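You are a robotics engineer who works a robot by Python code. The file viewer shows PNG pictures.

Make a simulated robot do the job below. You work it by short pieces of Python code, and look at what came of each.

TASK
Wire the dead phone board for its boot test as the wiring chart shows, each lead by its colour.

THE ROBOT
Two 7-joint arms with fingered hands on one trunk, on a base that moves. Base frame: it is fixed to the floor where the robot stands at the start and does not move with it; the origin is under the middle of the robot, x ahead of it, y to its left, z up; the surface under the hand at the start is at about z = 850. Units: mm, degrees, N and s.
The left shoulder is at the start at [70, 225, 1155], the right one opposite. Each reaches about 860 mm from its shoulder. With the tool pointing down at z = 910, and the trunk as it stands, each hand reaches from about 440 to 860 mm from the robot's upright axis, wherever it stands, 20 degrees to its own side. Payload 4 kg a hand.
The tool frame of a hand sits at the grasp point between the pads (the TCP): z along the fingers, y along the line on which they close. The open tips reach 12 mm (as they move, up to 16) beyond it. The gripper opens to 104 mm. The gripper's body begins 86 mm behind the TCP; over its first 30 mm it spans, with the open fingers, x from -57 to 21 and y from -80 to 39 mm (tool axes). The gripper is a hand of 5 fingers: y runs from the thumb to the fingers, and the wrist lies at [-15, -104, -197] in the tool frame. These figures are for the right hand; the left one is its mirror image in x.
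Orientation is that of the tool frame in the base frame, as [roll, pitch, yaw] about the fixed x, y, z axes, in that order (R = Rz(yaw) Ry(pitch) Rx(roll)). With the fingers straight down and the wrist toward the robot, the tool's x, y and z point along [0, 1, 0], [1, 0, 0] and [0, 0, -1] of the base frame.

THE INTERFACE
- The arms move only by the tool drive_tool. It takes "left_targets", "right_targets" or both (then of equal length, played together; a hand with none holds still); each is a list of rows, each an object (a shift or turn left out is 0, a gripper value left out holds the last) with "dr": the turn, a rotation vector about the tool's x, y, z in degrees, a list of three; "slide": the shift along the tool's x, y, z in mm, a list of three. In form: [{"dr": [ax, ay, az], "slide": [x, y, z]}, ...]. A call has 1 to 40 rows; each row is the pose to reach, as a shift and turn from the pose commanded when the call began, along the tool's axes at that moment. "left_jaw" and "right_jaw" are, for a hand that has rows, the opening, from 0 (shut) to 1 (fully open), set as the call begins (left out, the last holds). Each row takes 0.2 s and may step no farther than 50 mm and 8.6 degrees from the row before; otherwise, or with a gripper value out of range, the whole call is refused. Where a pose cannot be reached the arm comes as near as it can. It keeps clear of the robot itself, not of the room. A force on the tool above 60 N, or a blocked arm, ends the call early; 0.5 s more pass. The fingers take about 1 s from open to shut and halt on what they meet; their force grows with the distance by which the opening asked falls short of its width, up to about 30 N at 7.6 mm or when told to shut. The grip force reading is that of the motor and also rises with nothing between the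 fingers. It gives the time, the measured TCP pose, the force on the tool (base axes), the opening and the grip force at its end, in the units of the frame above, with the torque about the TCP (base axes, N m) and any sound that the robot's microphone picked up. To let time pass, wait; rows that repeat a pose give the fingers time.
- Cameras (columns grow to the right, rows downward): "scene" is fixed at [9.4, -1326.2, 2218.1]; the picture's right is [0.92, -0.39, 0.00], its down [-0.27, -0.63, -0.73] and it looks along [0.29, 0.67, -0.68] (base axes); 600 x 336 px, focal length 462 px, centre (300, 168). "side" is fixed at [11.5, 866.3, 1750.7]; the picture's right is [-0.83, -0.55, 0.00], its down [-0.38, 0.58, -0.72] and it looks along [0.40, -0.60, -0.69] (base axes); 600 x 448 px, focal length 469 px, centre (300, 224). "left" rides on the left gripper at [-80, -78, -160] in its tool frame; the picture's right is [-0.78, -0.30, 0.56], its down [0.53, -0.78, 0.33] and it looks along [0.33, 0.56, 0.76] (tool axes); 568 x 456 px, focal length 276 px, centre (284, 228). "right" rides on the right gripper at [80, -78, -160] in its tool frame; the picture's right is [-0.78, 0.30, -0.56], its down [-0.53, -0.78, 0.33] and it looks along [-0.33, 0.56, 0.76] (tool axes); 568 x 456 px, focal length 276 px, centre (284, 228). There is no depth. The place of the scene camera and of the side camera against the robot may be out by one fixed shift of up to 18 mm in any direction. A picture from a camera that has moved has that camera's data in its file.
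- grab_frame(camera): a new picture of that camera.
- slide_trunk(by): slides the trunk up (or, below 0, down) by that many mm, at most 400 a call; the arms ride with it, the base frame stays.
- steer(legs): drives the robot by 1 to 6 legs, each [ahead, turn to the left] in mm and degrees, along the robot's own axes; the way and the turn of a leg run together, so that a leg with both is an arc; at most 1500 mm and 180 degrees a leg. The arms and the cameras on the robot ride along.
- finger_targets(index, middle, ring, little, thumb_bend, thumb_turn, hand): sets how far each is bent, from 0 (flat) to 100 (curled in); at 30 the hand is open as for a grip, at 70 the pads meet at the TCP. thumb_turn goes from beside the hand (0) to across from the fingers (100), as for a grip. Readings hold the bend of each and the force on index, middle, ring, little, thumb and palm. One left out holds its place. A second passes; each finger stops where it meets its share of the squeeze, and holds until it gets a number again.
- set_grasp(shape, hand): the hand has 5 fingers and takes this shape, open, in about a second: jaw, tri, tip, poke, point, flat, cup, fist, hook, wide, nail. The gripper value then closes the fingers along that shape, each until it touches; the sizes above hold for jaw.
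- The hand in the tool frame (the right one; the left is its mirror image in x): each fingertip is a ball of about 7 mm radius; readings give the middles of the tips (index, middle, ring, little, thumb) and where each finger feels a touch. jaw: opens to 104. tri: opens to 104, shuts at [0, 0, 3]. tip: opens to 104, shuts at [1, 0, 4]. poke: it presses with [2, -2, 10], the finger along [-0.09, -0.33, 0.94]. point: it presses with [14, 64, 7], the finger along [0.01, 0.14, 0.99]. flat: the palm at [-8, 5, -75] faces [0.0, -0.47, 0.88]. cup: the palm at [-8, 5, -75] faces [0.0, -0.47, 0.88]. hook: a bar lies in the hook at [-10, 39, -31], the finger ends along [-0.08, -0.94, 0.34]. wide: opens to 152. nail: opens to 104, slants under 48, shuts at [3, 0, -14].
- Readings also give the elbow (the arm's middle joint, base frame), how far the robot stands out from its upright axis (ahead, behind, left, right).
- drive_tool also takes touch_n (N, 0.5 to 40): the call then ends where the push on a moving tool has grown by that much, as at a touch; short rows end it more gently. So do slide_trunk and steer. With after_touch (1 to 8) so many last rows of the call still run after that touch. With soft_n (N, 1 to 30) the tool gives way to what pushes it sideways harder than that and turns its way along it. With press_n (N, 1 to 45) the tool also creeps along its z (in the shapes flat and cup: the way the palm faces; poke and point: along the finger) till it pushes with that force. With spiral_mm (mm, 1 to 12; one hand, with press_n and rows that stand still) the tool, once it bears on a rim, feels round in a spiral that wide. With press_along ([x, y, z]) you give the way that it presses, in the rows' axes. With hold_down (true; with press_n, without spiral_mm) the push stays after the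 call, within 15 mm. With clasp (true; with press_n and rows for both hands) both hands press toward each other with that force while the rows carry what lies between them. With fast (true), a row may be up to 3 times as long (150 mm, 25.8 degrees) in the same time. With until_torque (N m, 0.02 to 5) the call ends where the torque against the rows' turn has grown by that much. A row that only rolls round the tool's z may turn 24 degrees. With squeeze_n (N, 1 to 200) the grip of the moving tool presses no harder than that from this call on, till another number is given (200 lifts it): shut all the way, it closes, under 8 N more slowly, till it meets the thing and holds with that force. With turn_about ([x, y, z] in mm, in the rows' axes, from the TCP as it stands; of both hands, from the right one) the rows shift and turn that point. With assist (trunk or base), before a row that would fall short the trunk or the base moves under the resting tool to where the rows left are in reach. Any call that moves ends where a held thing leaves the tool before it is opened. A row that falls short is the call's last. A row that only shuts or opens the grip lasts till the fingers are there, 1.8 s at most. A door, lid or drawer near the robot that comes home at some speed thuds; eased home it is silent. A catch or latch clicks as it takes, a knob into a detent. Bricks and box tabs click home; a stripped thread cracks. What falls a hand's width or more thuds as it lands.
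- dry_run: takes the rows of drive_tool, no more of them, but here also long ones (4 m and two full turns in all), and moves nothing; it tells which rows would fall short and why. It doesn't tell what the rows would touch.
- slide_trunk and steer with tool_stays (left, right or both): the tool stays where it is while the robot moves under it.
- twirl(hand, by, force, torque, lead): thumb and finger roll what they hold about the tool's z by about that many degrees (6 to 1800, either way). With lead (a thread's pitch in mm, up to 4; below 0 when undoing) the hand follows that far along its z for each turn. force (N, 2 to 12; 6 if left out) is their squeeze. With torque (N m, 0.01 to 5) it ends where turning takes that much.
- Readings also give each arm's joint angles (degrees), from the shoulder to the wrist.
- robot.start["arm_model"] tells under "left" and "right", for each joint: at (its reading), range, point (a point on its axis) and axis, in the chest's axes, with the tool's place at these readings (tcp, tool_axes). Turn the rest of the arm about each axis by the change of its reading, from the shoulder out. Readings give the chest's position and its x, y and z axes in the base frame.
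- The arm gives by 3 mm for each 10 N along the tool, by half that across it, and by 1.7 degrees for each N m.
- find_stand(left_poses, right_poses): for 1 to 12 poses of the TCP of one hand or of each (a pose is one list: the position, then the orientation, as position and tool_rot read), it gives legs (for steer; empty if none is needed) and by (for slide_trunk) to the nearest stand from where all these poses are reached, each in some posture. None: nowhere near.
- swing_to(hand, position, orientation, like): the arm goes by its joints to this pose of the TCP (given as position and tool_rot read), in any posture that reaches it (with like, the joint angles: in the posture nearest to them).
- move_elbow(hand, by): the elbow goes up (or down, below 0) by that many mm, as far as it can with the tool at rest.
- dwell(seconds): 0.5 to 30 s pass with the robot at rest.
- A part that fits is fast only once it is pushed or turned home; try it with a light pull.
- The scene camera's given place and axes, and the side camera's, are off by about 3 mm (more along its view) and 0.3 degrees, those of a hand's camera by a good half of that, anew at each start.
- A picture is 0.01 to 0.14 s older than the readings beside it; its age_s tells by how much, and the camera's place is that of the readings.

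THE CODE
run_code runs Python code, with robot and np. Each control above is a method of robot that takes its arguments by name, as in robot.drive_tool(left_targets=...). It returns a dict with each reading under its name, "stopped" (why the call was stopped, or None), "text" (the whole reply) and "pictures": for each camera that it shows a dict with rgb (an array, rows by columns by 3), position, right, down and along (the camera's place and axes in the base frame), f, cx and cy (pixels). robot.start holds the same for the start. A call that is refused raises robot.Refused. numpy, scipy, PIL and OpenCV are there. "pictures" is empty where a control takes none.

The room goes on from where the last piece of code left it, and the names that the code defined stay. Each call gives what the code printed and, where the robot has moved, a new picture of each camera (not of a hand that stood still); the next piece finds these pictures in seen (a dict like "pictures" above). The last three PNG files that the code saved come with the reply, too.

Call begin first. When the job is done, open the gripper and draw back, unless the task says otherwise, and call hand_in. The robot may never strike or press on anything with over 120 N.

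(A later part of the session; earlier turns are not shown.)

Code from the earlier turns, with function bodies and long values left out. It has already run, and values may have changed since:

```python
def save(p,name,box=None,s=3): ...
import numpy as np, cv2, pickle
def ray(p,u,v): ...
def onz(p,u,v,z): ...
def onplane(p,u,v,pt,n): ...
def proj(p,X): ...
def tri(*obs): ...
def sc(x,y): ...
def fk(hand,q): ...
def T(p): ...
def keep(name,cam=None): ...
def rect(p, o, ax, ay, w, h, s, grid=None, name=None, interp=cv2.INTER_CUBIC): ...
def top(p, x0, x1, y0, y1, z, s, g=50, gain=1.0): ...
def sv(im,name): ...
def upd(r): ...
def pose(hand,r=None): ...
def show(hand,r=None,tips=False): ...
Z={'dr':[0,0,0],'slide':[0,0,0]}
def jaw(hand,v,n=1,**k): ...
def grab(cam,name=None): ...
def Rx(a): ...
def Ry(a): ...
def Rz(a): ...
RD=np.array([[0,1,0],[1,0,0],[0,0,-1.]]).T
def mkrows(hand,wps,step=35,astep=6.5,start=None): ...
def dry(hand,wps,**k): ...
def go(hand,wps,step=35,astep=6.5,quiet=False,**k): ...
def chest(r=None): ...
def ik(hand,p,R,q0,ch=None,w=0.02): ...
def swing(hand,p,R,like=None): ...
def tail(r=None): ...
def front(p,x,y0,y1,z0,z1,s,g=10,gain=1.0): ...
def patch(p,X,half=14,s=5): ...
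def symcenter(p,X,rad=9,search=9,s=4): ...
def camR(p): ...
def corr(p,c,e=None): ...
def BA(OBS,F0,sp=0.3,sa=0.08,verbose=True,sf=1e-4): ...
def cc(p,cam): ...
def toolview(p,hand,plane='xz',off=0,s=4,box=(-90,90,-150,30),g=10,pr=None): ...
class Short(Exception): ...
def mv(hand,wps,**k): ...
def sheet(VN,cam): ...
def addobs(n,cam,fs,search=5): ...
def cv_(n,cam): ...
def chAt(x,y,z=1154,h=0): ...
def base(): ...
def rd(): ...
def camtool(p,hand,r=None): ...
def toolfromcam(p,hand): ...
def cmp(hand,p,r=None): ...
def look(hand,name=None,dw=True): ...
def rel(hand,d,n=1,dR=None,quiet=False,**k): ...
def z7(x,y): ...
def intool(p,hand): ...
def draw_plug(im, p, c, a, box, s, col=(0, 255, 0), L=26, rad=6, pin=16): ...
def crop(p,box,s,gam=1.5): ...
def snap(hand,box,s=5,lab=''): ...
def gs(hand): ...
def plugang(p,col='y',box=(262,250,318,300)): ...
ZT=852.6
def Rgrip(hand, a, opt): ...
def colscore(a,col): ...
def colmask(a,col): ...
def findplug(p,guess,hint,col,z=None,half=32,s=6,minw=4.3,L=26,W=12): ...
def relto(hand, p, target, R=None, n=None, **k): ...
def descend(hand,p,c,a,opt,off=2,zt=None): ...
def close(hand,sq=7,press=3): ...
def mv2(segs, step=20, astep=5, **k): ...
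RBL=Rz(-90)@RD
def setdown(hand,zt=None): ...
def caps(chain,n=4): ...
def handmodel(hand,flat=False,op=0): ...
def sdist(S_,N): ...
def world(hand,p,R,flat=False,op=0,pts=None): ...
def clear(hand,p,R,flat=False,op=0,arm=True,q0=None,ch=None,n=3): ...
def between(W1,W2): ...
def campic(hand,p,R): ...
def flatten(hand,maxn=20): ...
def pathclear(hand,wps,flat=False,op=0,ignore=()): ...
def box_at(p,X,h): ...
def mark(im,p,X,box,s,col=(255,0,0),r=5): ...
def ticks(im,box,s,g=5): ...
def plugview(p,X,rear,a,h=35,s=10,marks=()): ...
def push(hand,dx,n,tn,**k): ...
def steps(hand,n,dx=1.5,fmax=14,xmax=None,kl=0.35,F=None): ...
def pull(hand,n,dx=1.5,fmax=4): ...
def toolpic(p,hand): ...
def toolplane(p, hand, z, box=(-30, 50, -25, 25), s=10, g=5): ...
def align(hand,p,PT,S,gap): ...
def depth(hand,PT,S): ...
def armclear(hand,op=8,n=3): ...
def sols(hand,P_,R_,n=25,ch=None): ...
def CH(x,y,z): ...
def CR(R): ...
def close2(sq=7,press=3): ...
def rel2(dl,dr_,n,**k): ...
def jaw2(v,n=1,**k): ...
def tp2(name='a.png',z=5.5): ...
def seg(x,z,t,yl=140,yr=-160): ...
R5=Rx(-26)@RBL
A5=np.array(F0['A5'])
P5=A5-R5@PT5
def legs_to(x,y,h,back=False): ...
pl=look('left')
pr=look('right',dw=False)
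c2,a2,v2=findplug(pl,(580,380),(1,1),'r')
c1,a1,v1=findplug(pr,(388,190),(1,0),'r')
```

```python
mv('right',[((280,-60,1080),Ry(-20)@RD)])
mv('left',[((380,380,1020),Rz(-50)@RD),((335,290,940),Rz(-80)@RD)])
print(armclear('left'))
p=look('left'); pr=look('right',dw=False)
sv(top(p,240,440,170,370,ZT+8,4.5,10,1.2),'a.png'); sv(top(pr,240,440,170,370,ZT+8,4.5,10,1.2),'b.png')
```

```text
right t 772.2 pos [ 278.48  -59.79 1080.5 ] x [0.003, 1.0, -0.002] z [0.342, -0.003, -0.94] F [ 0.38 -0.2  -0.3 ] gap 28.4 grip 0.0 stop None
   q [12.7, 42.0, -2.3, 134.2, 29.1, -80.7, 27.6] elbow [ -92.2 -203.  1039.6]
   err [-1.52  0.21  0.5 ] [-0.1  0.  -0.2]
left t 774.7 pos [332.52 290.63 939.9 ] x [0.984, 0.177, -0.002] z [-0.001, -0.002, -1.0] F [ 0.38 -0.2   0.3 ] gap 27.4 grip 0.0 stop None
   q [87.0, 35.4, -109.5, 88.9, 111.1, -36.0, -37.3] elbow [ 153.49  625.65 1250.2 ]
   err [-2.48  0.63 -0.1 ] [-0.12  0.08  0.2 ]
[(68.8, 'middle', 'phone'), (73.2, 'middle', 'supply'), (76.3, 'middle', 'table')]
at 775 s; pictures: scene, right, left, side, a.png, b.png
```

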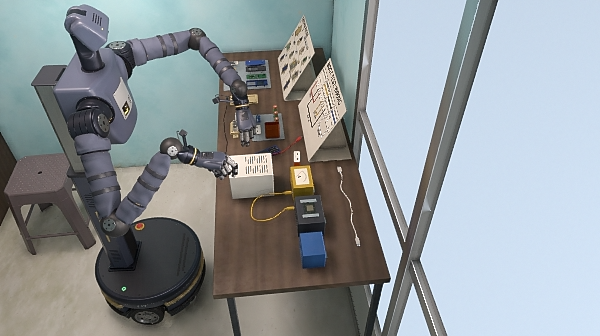

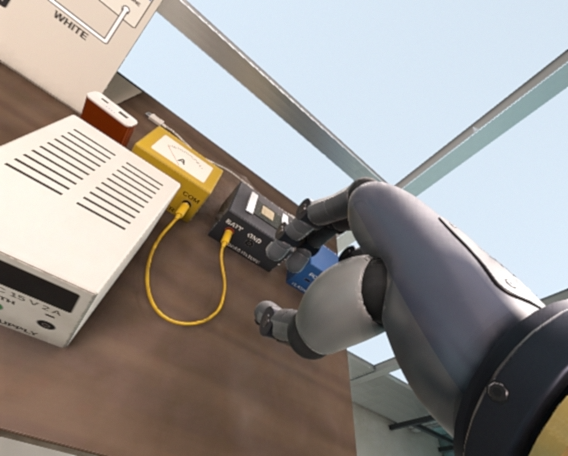

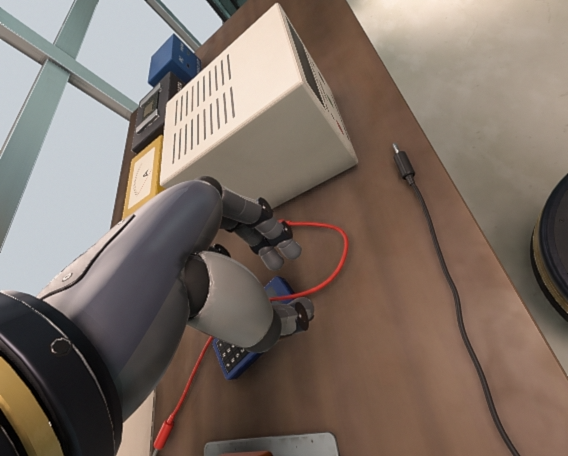

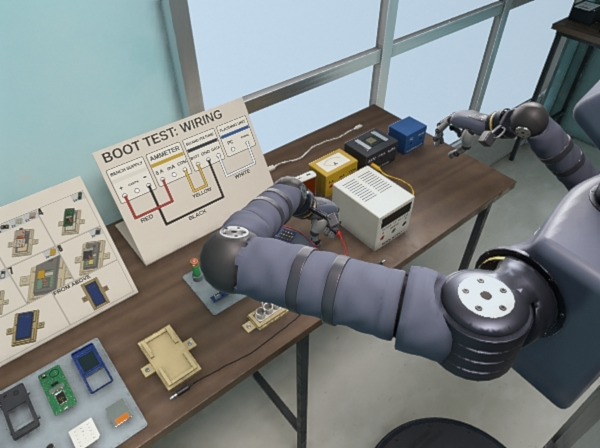

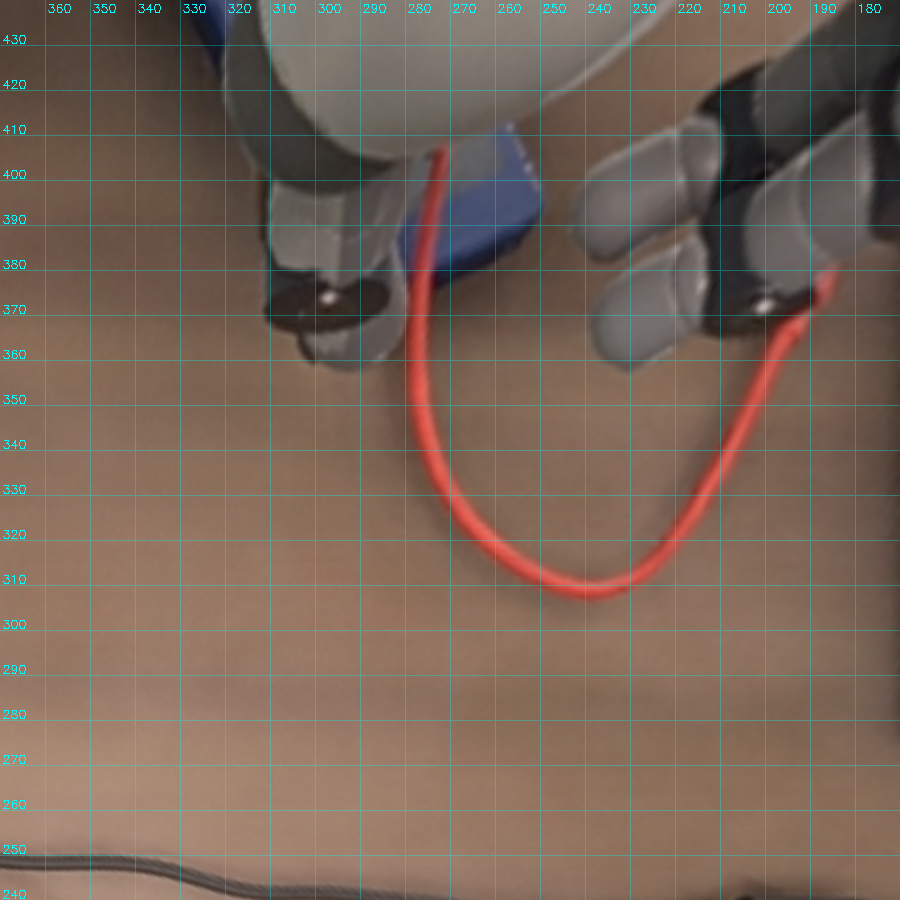

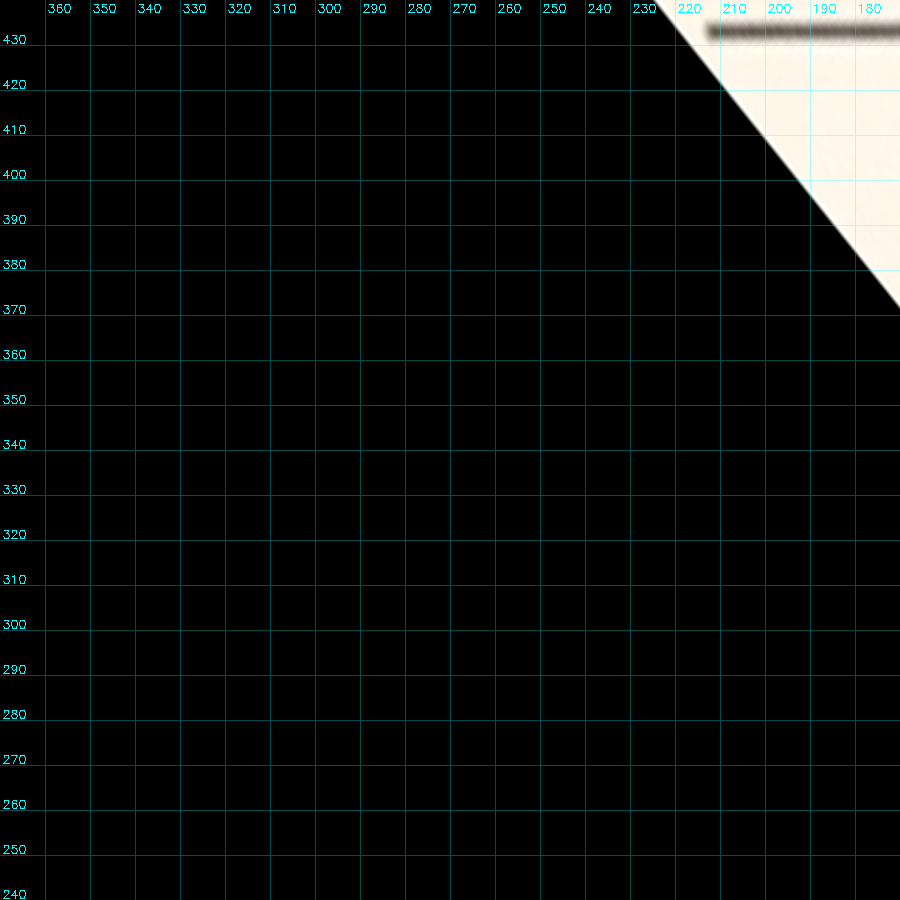

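```python
relto('left',p,[349,281,ZT+40],RBL)
rel('left',[0,0,-24],3,touch_n=2,quiet=True); show('left')
jaw('left',0,n=6,squeeze_n=5); gs('left')
rel('left',[0,0,8],1,quiet=True)
p0=look('left',dw=False)
rel('left',[-65,45,0],6,quiet=True); gs('left')
p=look('left')
sv(np.hstack([toolplane(p0,'left',0,box=(-45,35,-25,25),s=6),toolplane(p,'left',0,box=(-45,35,-25,25),s=6)]),'b.png')
ps=grab('side'); save(ps,'a.png',box=(200,140,420,300),s=4)
```

```text
left t 778.3 pos [350.73 282.58 870.4 ] x [1.0, -0.003, 0.003] z [0.003, -0.005, -1.0] F [-0.36 -0.85  0.5 ] gap 27.4 grip 0.0 stop None
   q [75.1, 27.9, -103.0, 71.2, 118.9, -42.9, -62.5] elbow [ 164.46  590.1  1189.6 ]
t 780.8 gap 0.0 grip 5.4 ff [0.0, 0.0, 0.0, 0.0, 0.0, 0.0] tips [-9.5, 1.5, 3.4] [7.9, 3.0, 4.9] [0.1, -9.4, 4.1] touch None None
t 783.5 gap 0.0 grip 4.7 ff [0.0, 0.0, 0.0, 0.1, 0.1, 0.0] tips [-9.5, 1.5, 3.4] [7.9, 3.0, 4.9] [0.1, -9.4, 4.1] touch None None
at 785 s; pictures: scene, left, side, b.png, a.png
```

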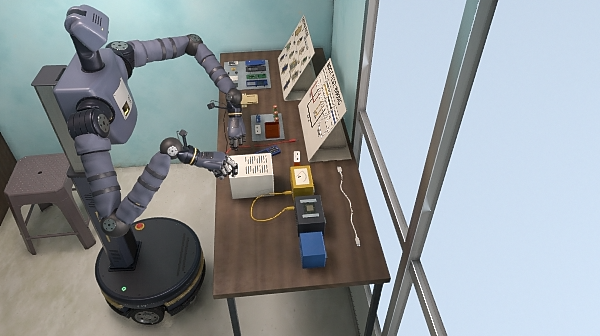

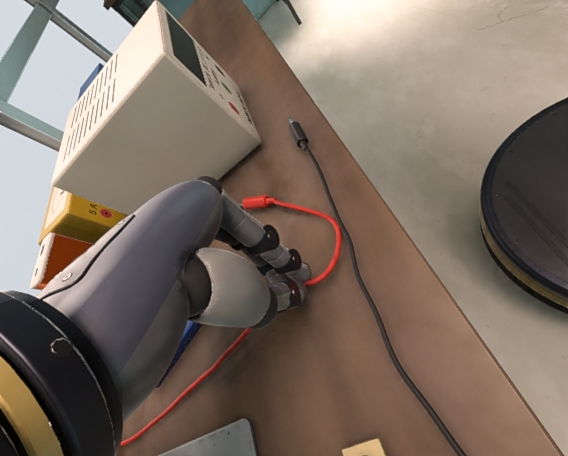

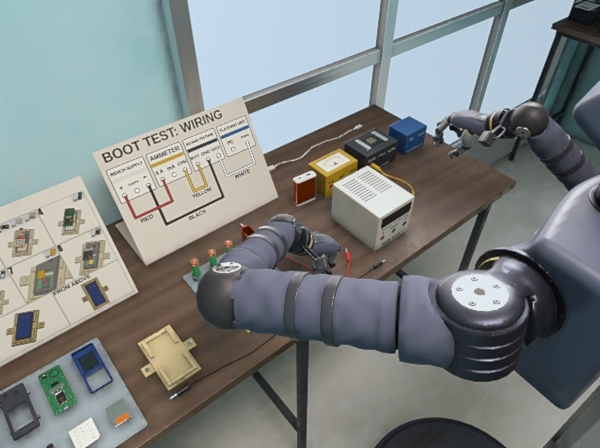

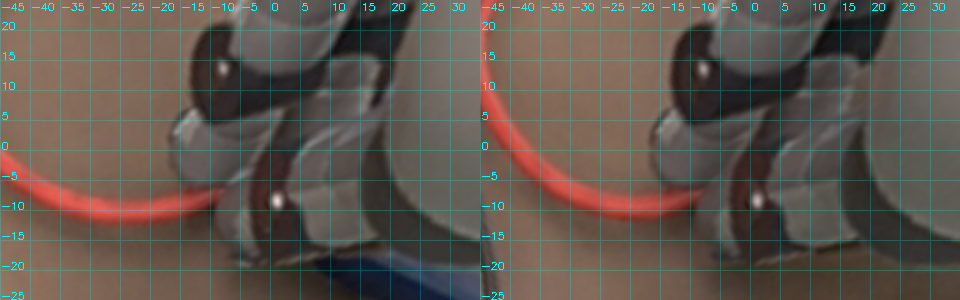

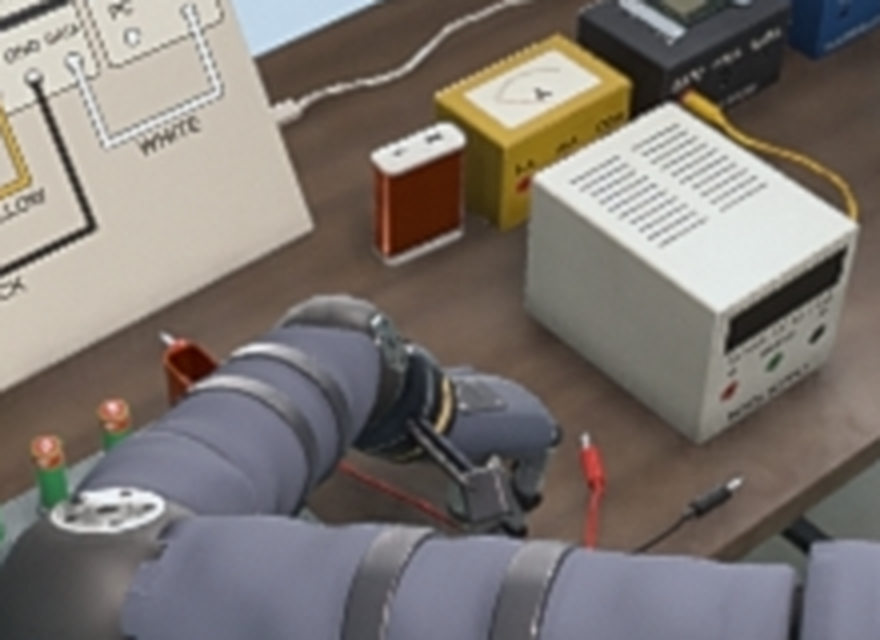

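```python
rel('left',[0,0,-8],1,quiet=True); jaw('left',0.27,squeeze_n=7)
mv('left',[((290,330,940),RBL),((380,430,1050),Rz(-40)@RD)])
p=look('left'); sv(top(p,200,660,100,560,ZT+4,2.2,50,1.2),'a.png'); 
ps=grab('scene'); save(ps,'b.png',box=(200,100,340,200),s=6)
```

```text
left t 790.8 pos [ 380.96  430.67 1052.2 ] x [0.644, 0.765, -0.002] z [-0.001, -0.001, -1.0] F [-0.16 -0.15 -1.3 ] gap 29.7 grip 0.0 stop None
   q [107.0, 53.4, -116.6, 99.5, 92.8, -39.0, 8.6] elbow [  86.85  708.79 1322.6 ]
   err [0.96 0.67 2.2 ] [-0.08  0.06 -0.1 ]
at 794 s; pictures: scene, left, side, a.png, b.png
```

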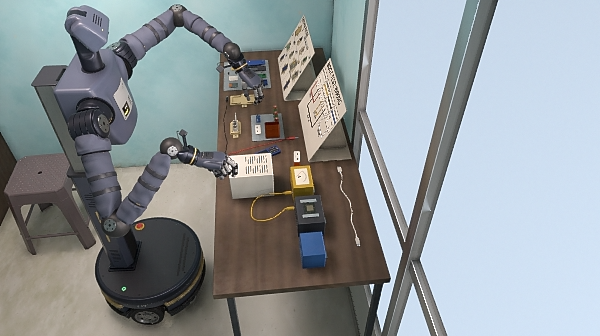

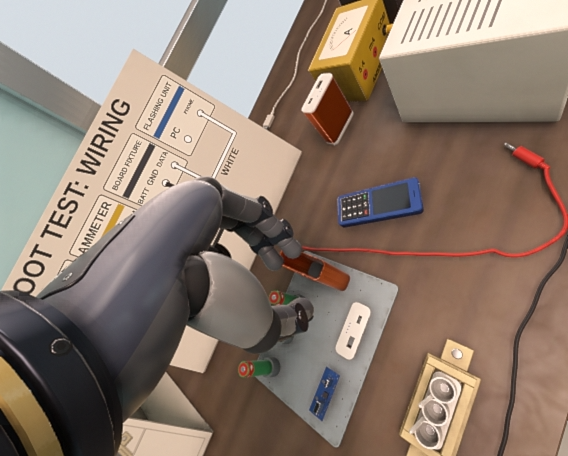

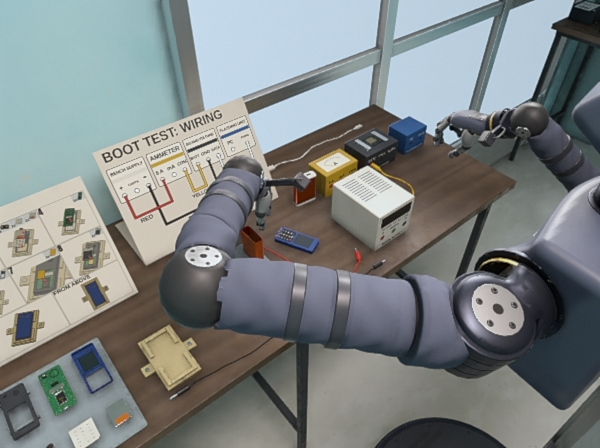

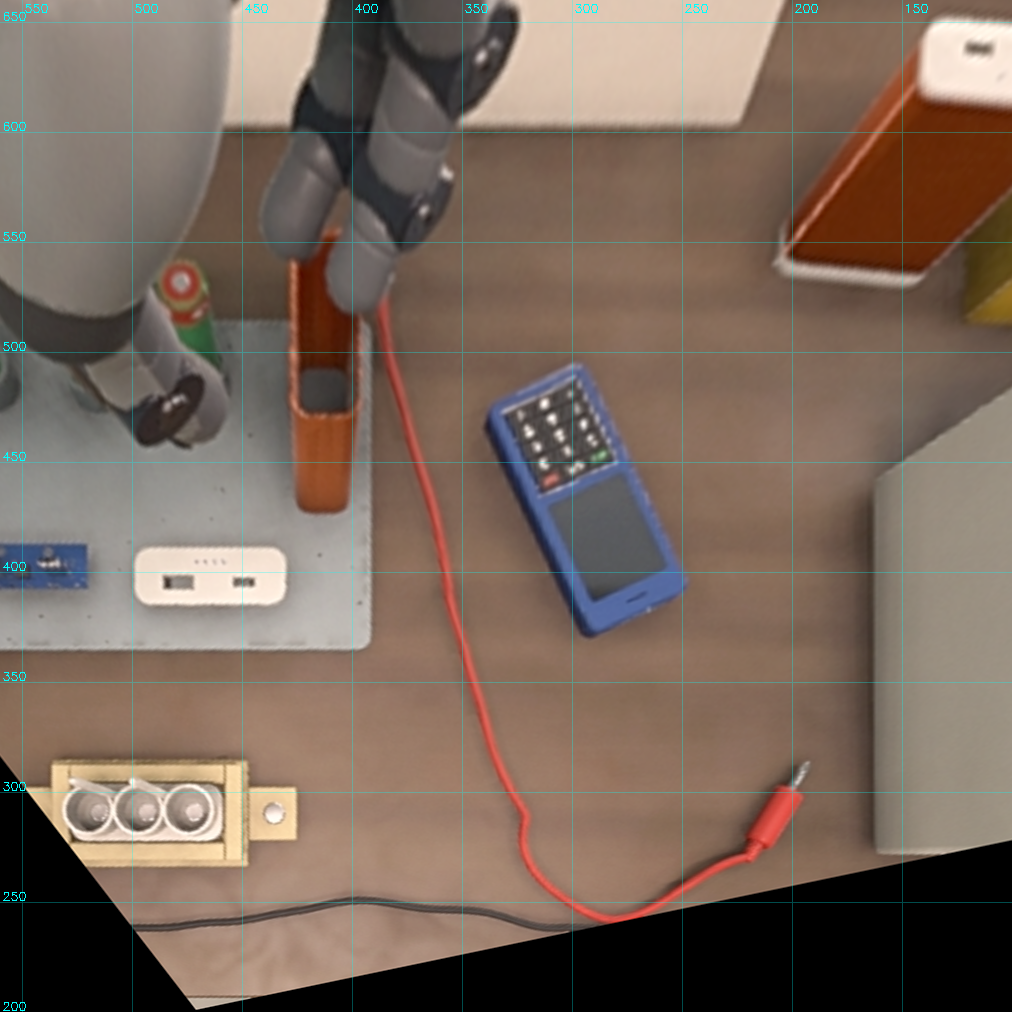

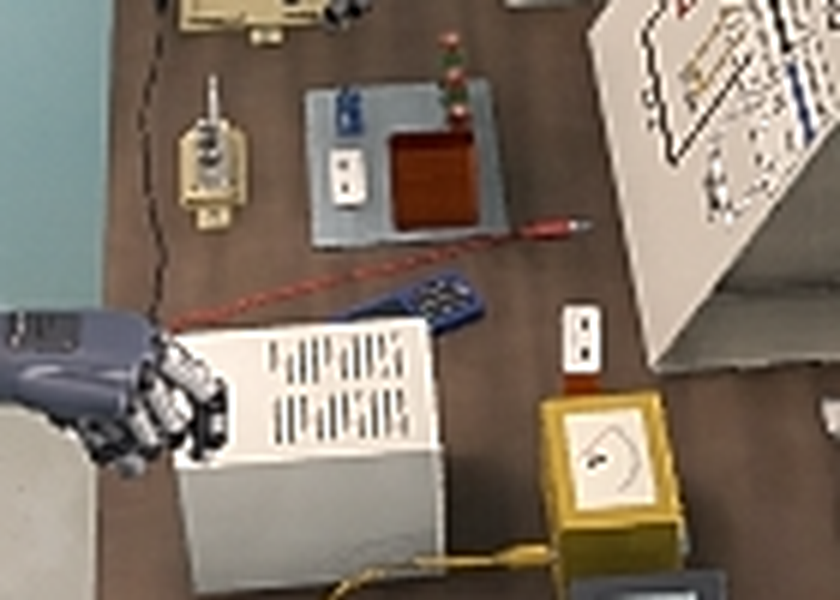

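```python
lg=legs_to(-62,185,-3); print(lg)
r=upd(robot.steer(legs=lg)); print(r['stopped'],base(),chest()[0])
c2=np.array([553,390.]); a2=np.array([0.99,0.14])
Rg=Rgrip('left',a2,'B')
print(clear('left',np.r_[c2,ZT+12],Rg,op=8,n=6)[:3]); print(clear('left',P5+[10.5,0,0],R5,flat=True,n=6)[:3])
mv('left',[((560,385,990),Rg)]); print(armclear('left'))
p=look('left'); c2,a2,v=findplug(p,c2,a2,'r'); sv(v,'a.png')
```

```text
[[0, -18.33723506117721], [165.17312379645986, 0], [0, 18.33723506117721]]
None [-62.31 186.93  -3.4 ] [ -60.56  187.37 1270.3 ]
([(1.0, 'index', 'table'), (14.3, 'little', 'chart0'), (22.1, 'little', 'chart1'), (25.4, 'thumb', 'cells'), (27.0, 'thumb', 'case'), (44.3, 'palm2', 'chart2')], [69.0, 40.0, -92.0, 59.0, 123.0, -55.0, -78.0], np.float64(0.0))
([(1.6, 'middle', 'ammeter'), (9.8, 'wrist', 'bank'), (27.0, 'thumb', 'table'), (31.7, 'thumb', 'supply'), (69.3, 'ring', 'fixture'), (76.0, 'fore', 'case')], [56.0, 20.0, -76.0, 65.0, 124.0, -43.0, -78.0], np.float64(0.0))
left t 802.3 pos [558.71 383.91 990.4 ] x [0.991, 0.136, -0.003] z [-0.003, -0.006, -1.0] F [-0.52  0.99  0.3 ] gap 29.4 grip 0.0 stop None
   q [87.2, 45.2, -100.3, 69.2, 127.8, -59.5, -68.1] elbow [ 279.03  611.33 1250.6 ]
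   err [-1.29 -1.09  0.4 ] [-0.32  0.16 -0.25]
[(69.4, 'little', 'chart3'), (69.5, 'thumb', 'case'), (72.3, 'little', 'chart2')]
plug [549.23 392.37] dir 4.5 len 27.8 w 11.4
at 803 s; pictures: scene, right, left, side, a.png
```

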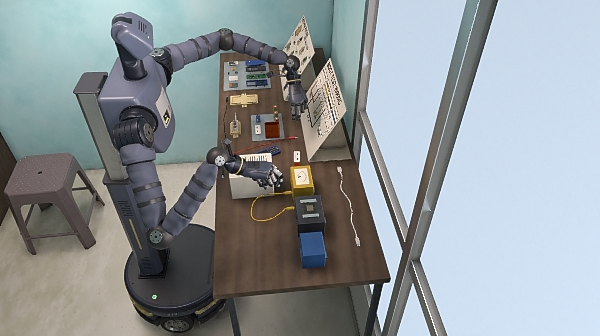

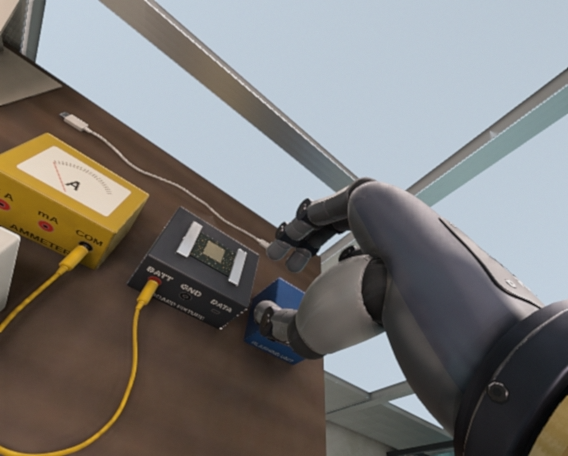

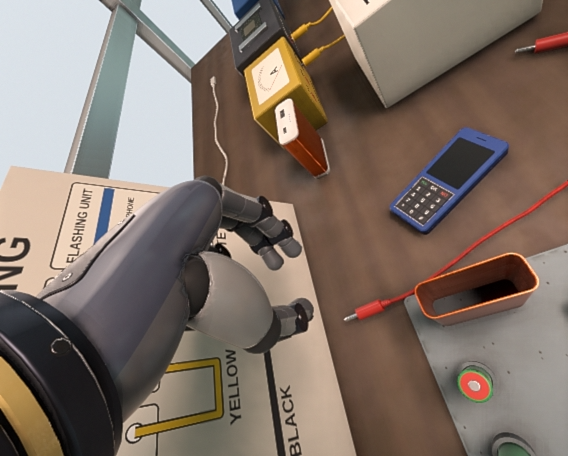

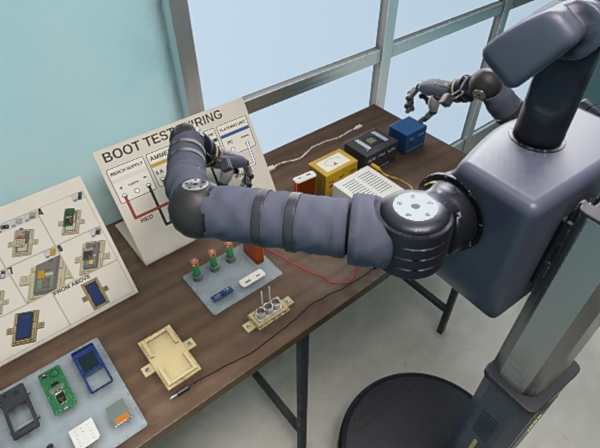

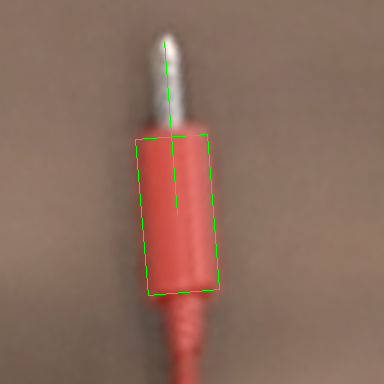

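```python
pr=look('right',dw=False)
sv(np.vstack([front(pr,517,-180,130,855,935,4.5,10,1.2),front(p,517,-180,130,855,935,4.5,10,1.2)]),'a.png')
wps=[((548,392,895),Rg),((540,340,905),Rx(-10)@RBL),((490,290,905),R5),((470,230,905),R5),((478,170,902),R5),(P5+[-4,25,3],R5),(P5+[-4,0,0],R5)]
for w in pathclear('left',wps,flat=True,ignore=('table',)): print(w)
print(dry('left',wps)['text'][:200])
```

```text
(16.0, 'little', 'chart1')
(19.0, 'little', 'chart1')
(13.5, 'ring', 'bank')
(9.8, 'ring', 'bank')
(10.1, 'little', 'bank')
(8.8, 'ring', 'ammeter')
(5.8, 'ring', 'ammeter')
every row is in reach
left fingertips at the last pose, as now bent (base frame): [[478.0, -65.0, 899.0], [494.0, -70.0, 900.0], [526.0, -27.0, 940.0], [537.0, -26.0, 946.0], [498.0, -31.0, 881.0]]
at 803 s; pictures: scene, side, a.png
```

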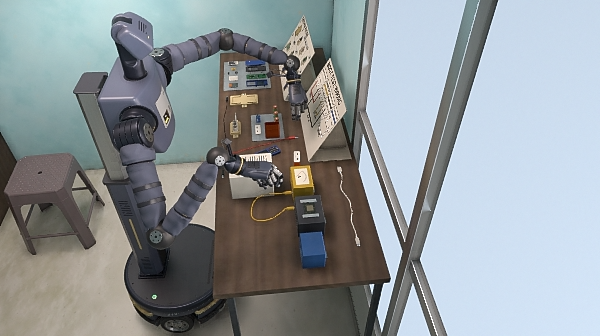

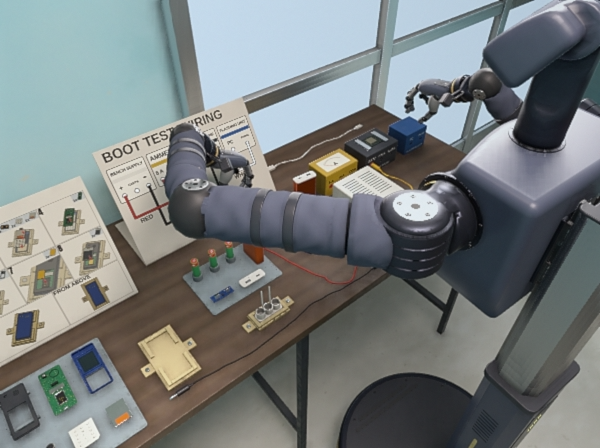

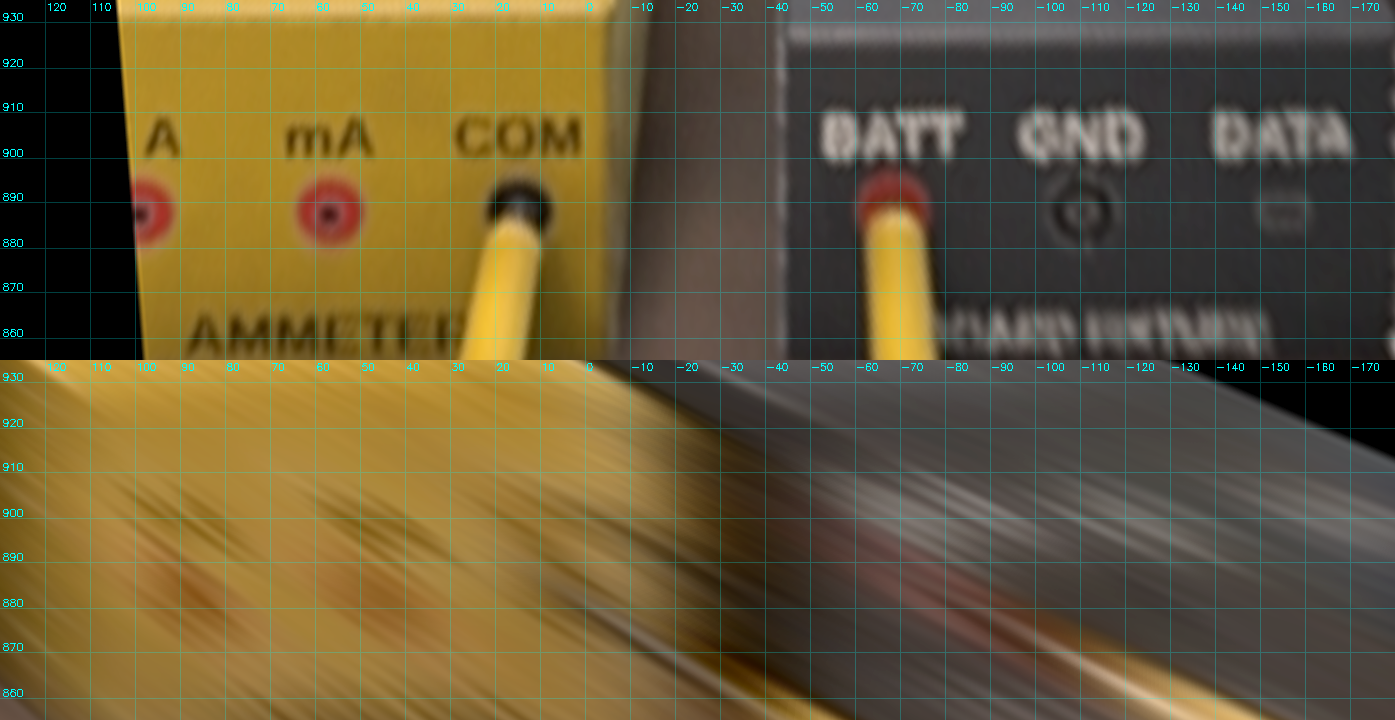

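```python
Rg=Rgrip('left',a2,'B')
relto('left',p,[c2[0]+16,c2[1]-4,ZT+62],Rg); print(armclear('left'))
p=look('left'); c2,a2,v=findplug(p,c2,a2,'r'); sv(v,'b.png')
print(clear('left',np.r_[c2,ZT+12],Rgrip('left',a2,'B'),flat=True,arm=False,n=4)[0])
descend('left',p,c2,a2,'B',off=-0.5); close('left')
p=look('left',dw=False); sv(toolplane(p,'left',5.5,box=(-45,35,-25,25),s=10),'a.png')
```

```text
[(26.1, 'little', 'chart1'), (28.2, 'middle', 'chart0'), (33.3, 'little', 'chart2')]
plug [549.84 392.43] dir 4.3 len 27.8 w 11.6
[(-2.0, 'little', 'chart0'), (1.0, 'index', 'table'), (19.0, 'little', 'chart1'), (23.7, 'thumb', 'cells')]
target [550.34 392.47] at [548.25 392.6  862.9 ]
t 808.2 gap 29.9 grip 0.1 ff [0.0, 0.1, 0.0, 0.1, 0.2, 0.0] tips [-9.1, 21.1, 3.3] [8.3, 21.0, 3.0] [-0.3, -21.6, 2.5] touch None stopped in row 8 (left hand): the force on the tool changed by as much as was asked; the commanded pose now lies on the row's line, as far along as the tool got
t 811.6 gap 8.7 grip 6.9 ff [3.0, 3.0, 0.1, 0.0, 7.2, 0.0] tips [-8.0, 10.1, 3.8] [8.7, 9.9, 3.0] [0.2, -12.4, 2.9] touch [[-8.6, 5.1, 4.9], [8.8, 5.1, 4.5], None, None, [-1.2, -7.9, 5.0]] None
at 812 s; pictures: scene, left, side, b.png, a.png
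```

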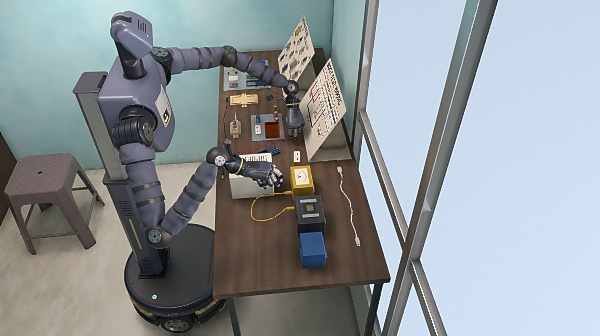

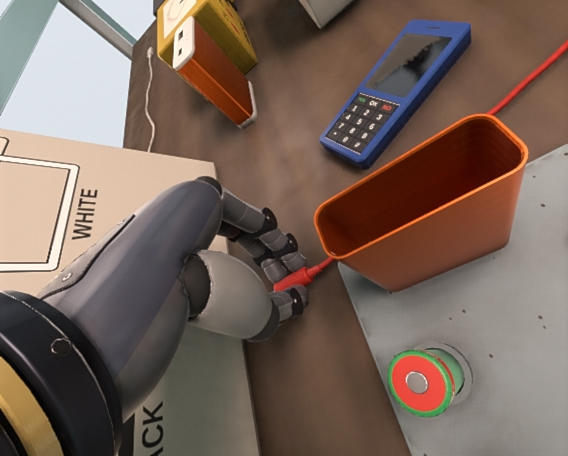

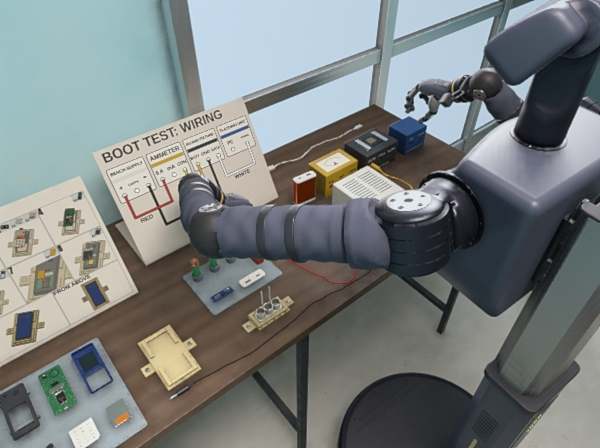

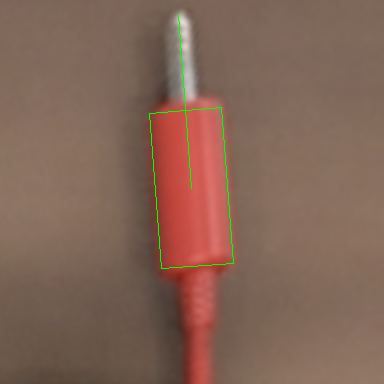

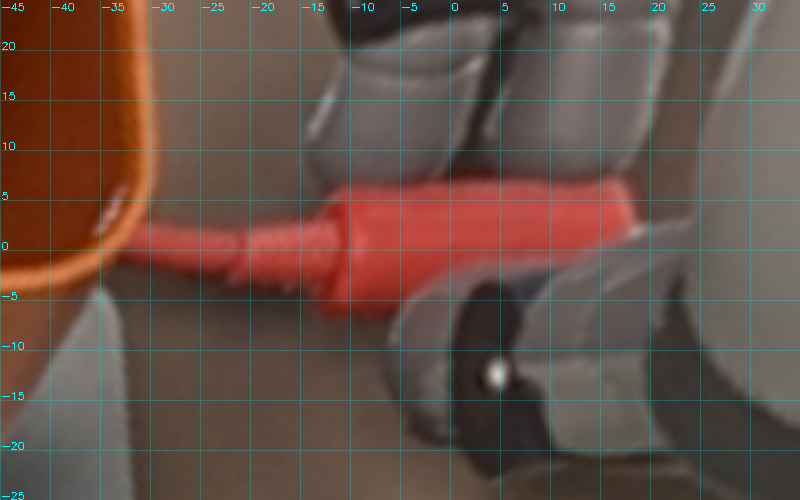

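```python
print(clear('left',np.array([538,350,ZT+12]),RBL,flat=True,arm=False,n=5)[0])
rel('left',[0,0,9],1,quiet=True)
mv('left',[((538,350,ZT+21),RBL)],step=20)
rel('left',[0,0,-12],6,touch_n=1.5,quiet=True); show('left'); gs('left')
flatten('left')
p=look('left',dw=False); sv(toolplane(p,'left',4.8,box=(-45,35,-25,25),s=10),'a.png'); show('left')
```

```text
[(1.0, 'index', 'table'), (12.5, 'little', 'chart0'), (19.9, 'thumb', 'case'), (23.3, 'index', 'phone'), (36.0, 'little', 'chart1')]
left t 813.8 pos [538.66 350.75 872.7 ] x [1.0, -0.005, 0.002] z [0.002, 0.003, -1.0] F [ 0.34 -0.42  0.9 ] gap 6.1 grip 6.8 stop None
   q [72.5, 37.7, -96.4, 62.0, 124.8, -55.5, -80.1] elbow [ 294.11  577.7  1186.5 ]
   err [ 0.66  0.75 -0.9 ] [ 0.2 -0.1 -0.3]
left t 815.8 pos [537.45 348.59 863.  ] x [1.0, -0.005, 0.0] z [0.0, 0.002, -1.0] F [ 0.2  -0.98  0.6 ] gap 6.2 grip 7.3 stop stopped in row 6 (left hand): the force on the tool changed by as much as was asked; the commanded pose now lies on the row's line, as far along as the tool got
   q [71.2, 37.0, -95.9, 60.9, 124.6, -55.2, -80.9] elbow [ 292.95  573.35 1179.4 ]
t 815.8 gap 6.2 grip 7.3 ff [3.2, 2.5, 0.0, 0.0, 5.7, 0.0] tips [-8.0, 9.4, 3.7] [8.7, 9.9, 3.0] [1.6, -11.2, 3.2] touch [[-7.6, 3.8, 6.5], [9.3, 4.8, 4.6], None, None, [-0.6, -7.2, 4.6]] stopped in row 6 (left hand): the force on the tool changed by as much as was asked; the commanded pose now lies on the row's line, as far along as the tool got
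flat 16 [10.0, 4.0] [[30.7, 86.8, -16.7], [53.4, 74.1, -35.1]]
t 835.5 gap 8.6 grip 5.1 ff [2.4, 2.6, 0.0, 0.0, 4.9, 0.0] tips [-8.2, 9.2, 4.0] [9.1, 9.3, 2.7] [1.5, -13.1, 2.7] touch [[-8.1, 4.0, 5.3], [8.7, 4.1, 4.4], None, None, [0.7, -8.1, 5.2]] None
left t 835.5 pos [537.18 349.45 862.3 ] x [1.0, -0.005, 0.0] z [0.0, 0.002, -1.0] F [-0.44  0.39  0.  ] gap 8.6 grip 5.1 stop None
   q [71.2, 37.2, -95.9, 61.3, 124.5, -55.0, -80.8] elbow [ 288.    575.79 1177.6 ]
at 836 s; pictures: scene, left, side, a.png
```

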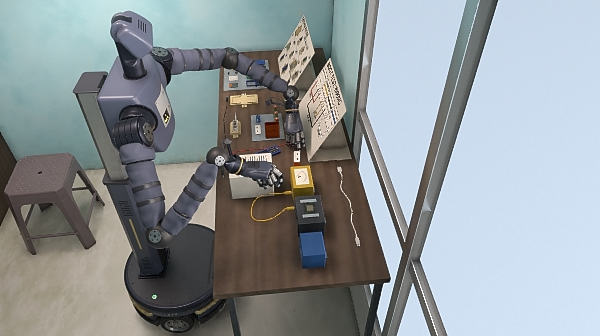

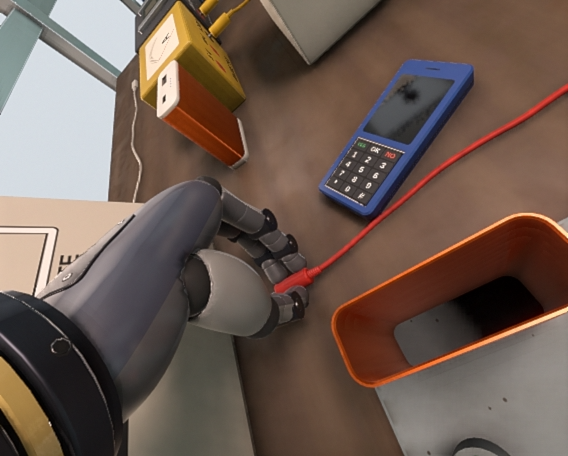

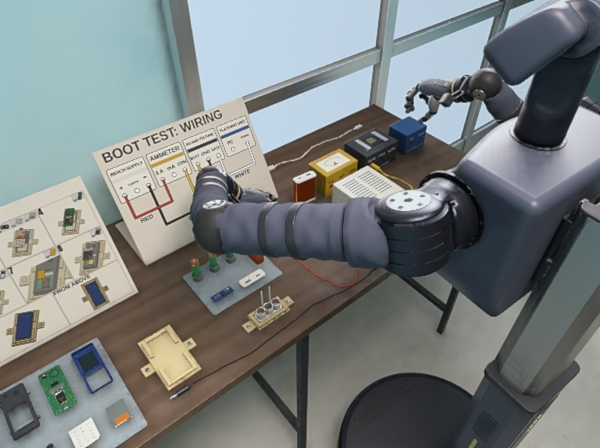

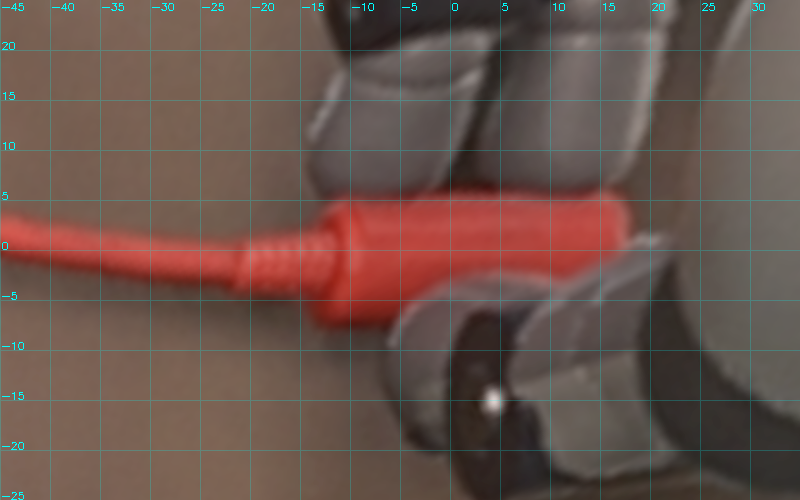

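```python
r=upd(robot.drive_tool(left_targets=[Z]*3,squeeze_n=7.5)); gs('left'); print(r['left_bend'])
rel('left',[0,0,22],2,quiet=True); gs('left')
p=look('left',dw=False); sv(toolplane(p,'left',4.8,box=(-45,35,-25,25),s=10),'a.png'); show('left')
```

```text
t 836.2 gap 8.6 grip 4.9 ff [2.4, 2.5, 0.0, 0.0, 4.9, 0.0] tips [-8.2, 9.2, 4.0] [9.1, 9.3, 2.7] [1.5, -13.1, 2.7] touch [[-7.9, 4.5, 5.3], [9.3, 4.0, 5.1], None, None, [-0.3, -8.3, 5.7]] None
[69.0, 69.0, 10.0, 4.0, 67.0, 100.0]
t 837.0 gap 8.6 grip 4.5 ff [2.3, 2.5, 0.1, 0.0, 4.7, 0.1] tips [-8.2, 9.2, 4.0] [9.1, 9.3, 2.7] [1.5, -13.1, 2.7] touch [[-8.0, 4.1, 4.3], [9.1, 4.3, 5.2], None, None, [-0.1, -7.4, 5.5]] None
left t 837.0 pos [536.83 349.24 884.3 ] x [1.0, -0.007, 0.002] z [0.002, 0.002, -1.0] F [-0.28  0.23 -0.3 ] gap 8.6 grip 4.5 stop None
   q [73.3, 38.8, -95.5, 64.3, 123.5, -56.1, -78.1] elbow [ 294.29  581.84 1189.  ]
at 838 s; pictures: scene, left, side, a.png
```

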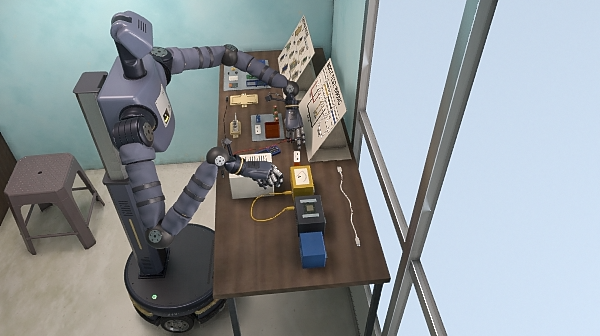

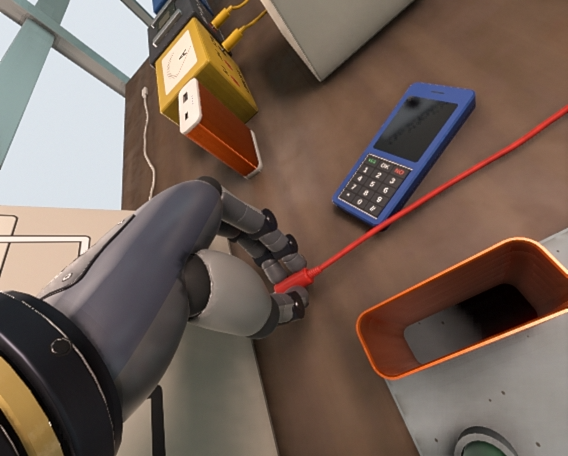

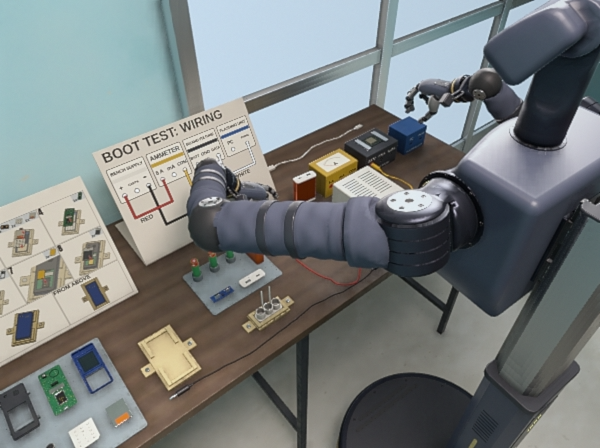

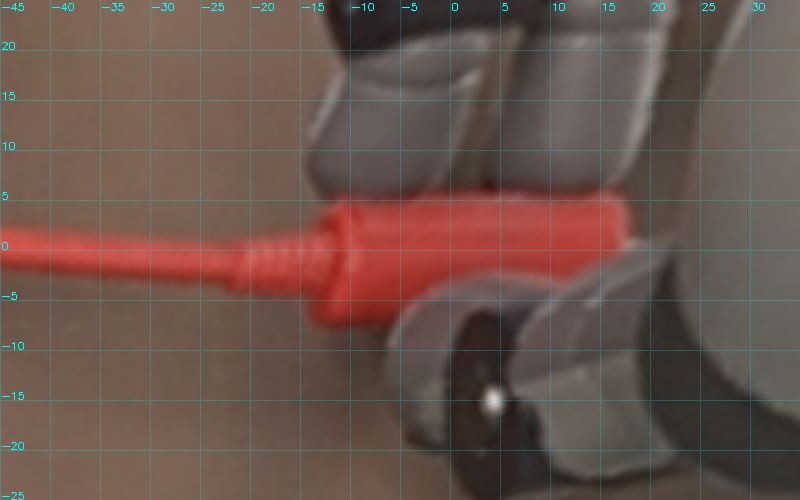

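```python
PT5=np.array([32.5,-1.0,4.8]); P5=A5-R5@PT5; print(P5)
wps=[((530,335,908),Rx(-14)@RBL),((488,290,912),R5),((468,235,910),R5),((474,172,905),R5),(P5+[-4,25,3],R5),(P5+[-4,0,0],R5)]
print(pathclear('left',wps,flat=True,ignore=('table',)))
mv('left',wps,step=18,astep=5); gs('left')
p=look('left'); sv(toolplane(p,'left',4.8,box=(-45,45,-25,25),s=10),'a.png'); print(p['tool'][0],depth('left',PT5,A5),armclear('left'))
```

```text
[484.42 100.38 893.88]
[(24.6, 'thumb', 'case'), (18.6, 'ring', 'bank'), (16.0, 'ring', 'bank'), (12.2, 'index', 'supply'), (8.2, 'ring', 'ammeter'), (5.4, 'ring', 'ammeter')]
left t 845.8 pos [482.97 100.47 893.8 ] x [1.0, 0.003, -0.002] z [-0.0, -0.437, -0.9] F [ 0.06 -0.19  0.5 ] gap 7.9 grip 4.1 stop None
   q [61.5, 23.4, -87.3, 69.7, 134.9, -36.0, -81.5] elbow [ 303.69  500.87 1124.  ]
   err [ 2.55  0.09 -0.08] [0.1 0.1 0.2]
t 845.8 gap 7.9 grip 4.1 ff [1.9, 2.6, 0.1, 0.0, 4.6, 0.0] tips [-8.2, 9.2, 4.0] [9.1, 9.3, 2.7] [1.5, -13.1, 2.7] touch [[-7.3, 3.1, 5.7], [8.5, 3.8, 5.8], None, None, [-0.6, -6.6, 5.2]] None
[482.5  100.03 893.83] [-1.7   0.02 -0.08] [(-2.7, 'little', 'ammeter'), (4.8, 'little', 'bank'), (16.5, 'thumb', 'supply')]
at 847 s; pictures: scene, left, side, a.png
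```

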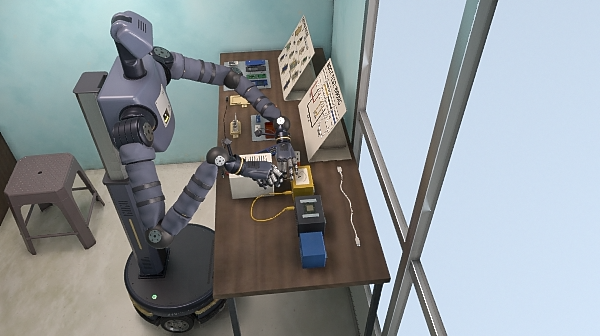

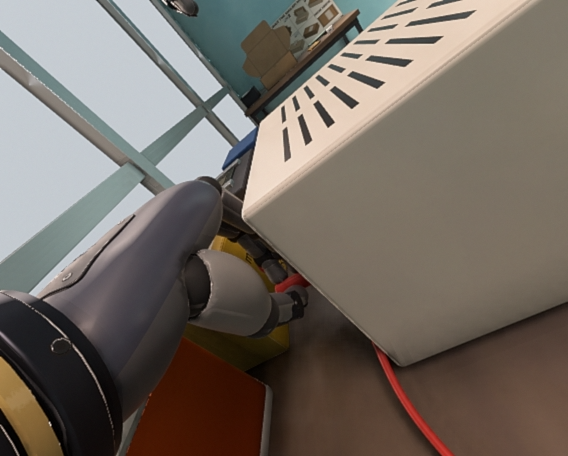

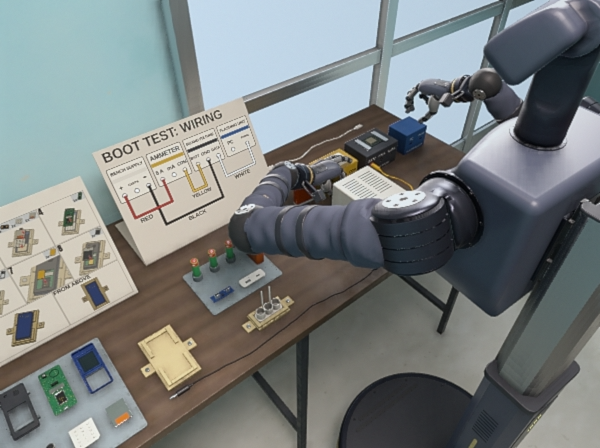

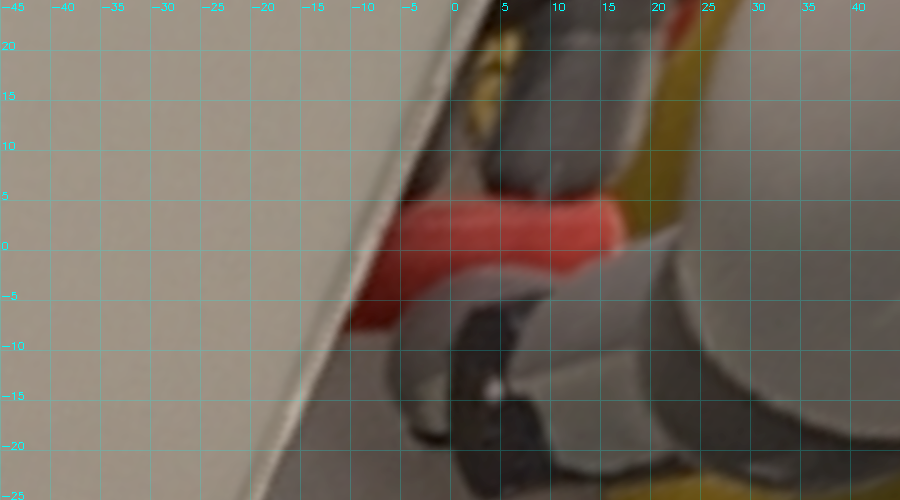

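```python
r=push('left',9,9,2.5); print(depth('left',PT5,A5))
p=look('left',dw=False); sv(toolplane(p,'left',4.8,box=(-45,45,-25,25),s=10),'a.png')
```

```text
moved [7.79 0.54 0.6 ] at [490.51 100.83 894.4 ] F [ 0.38 -0.2  -0.1 ] | stop []
stopped in row 9 (left hand): the held thing left the tool; the commanded pose is now the measured one
t 849.0 gap 0.0 grip 0.1 ff [0.0, 0.0, 0.0, 0.0, 0.0, 0.1] tips [-7.1, 7.1, 3.2] [9.4, 5.1, 2.2] [-0.9, -4.8, 0.6] touch None stopped in row 9 (left hand): the held thing left the tool; the commanded pose is now the measured one
[6.09 0.56 0.52]
at 849 s; pictures: scene, left, side, a.png
```

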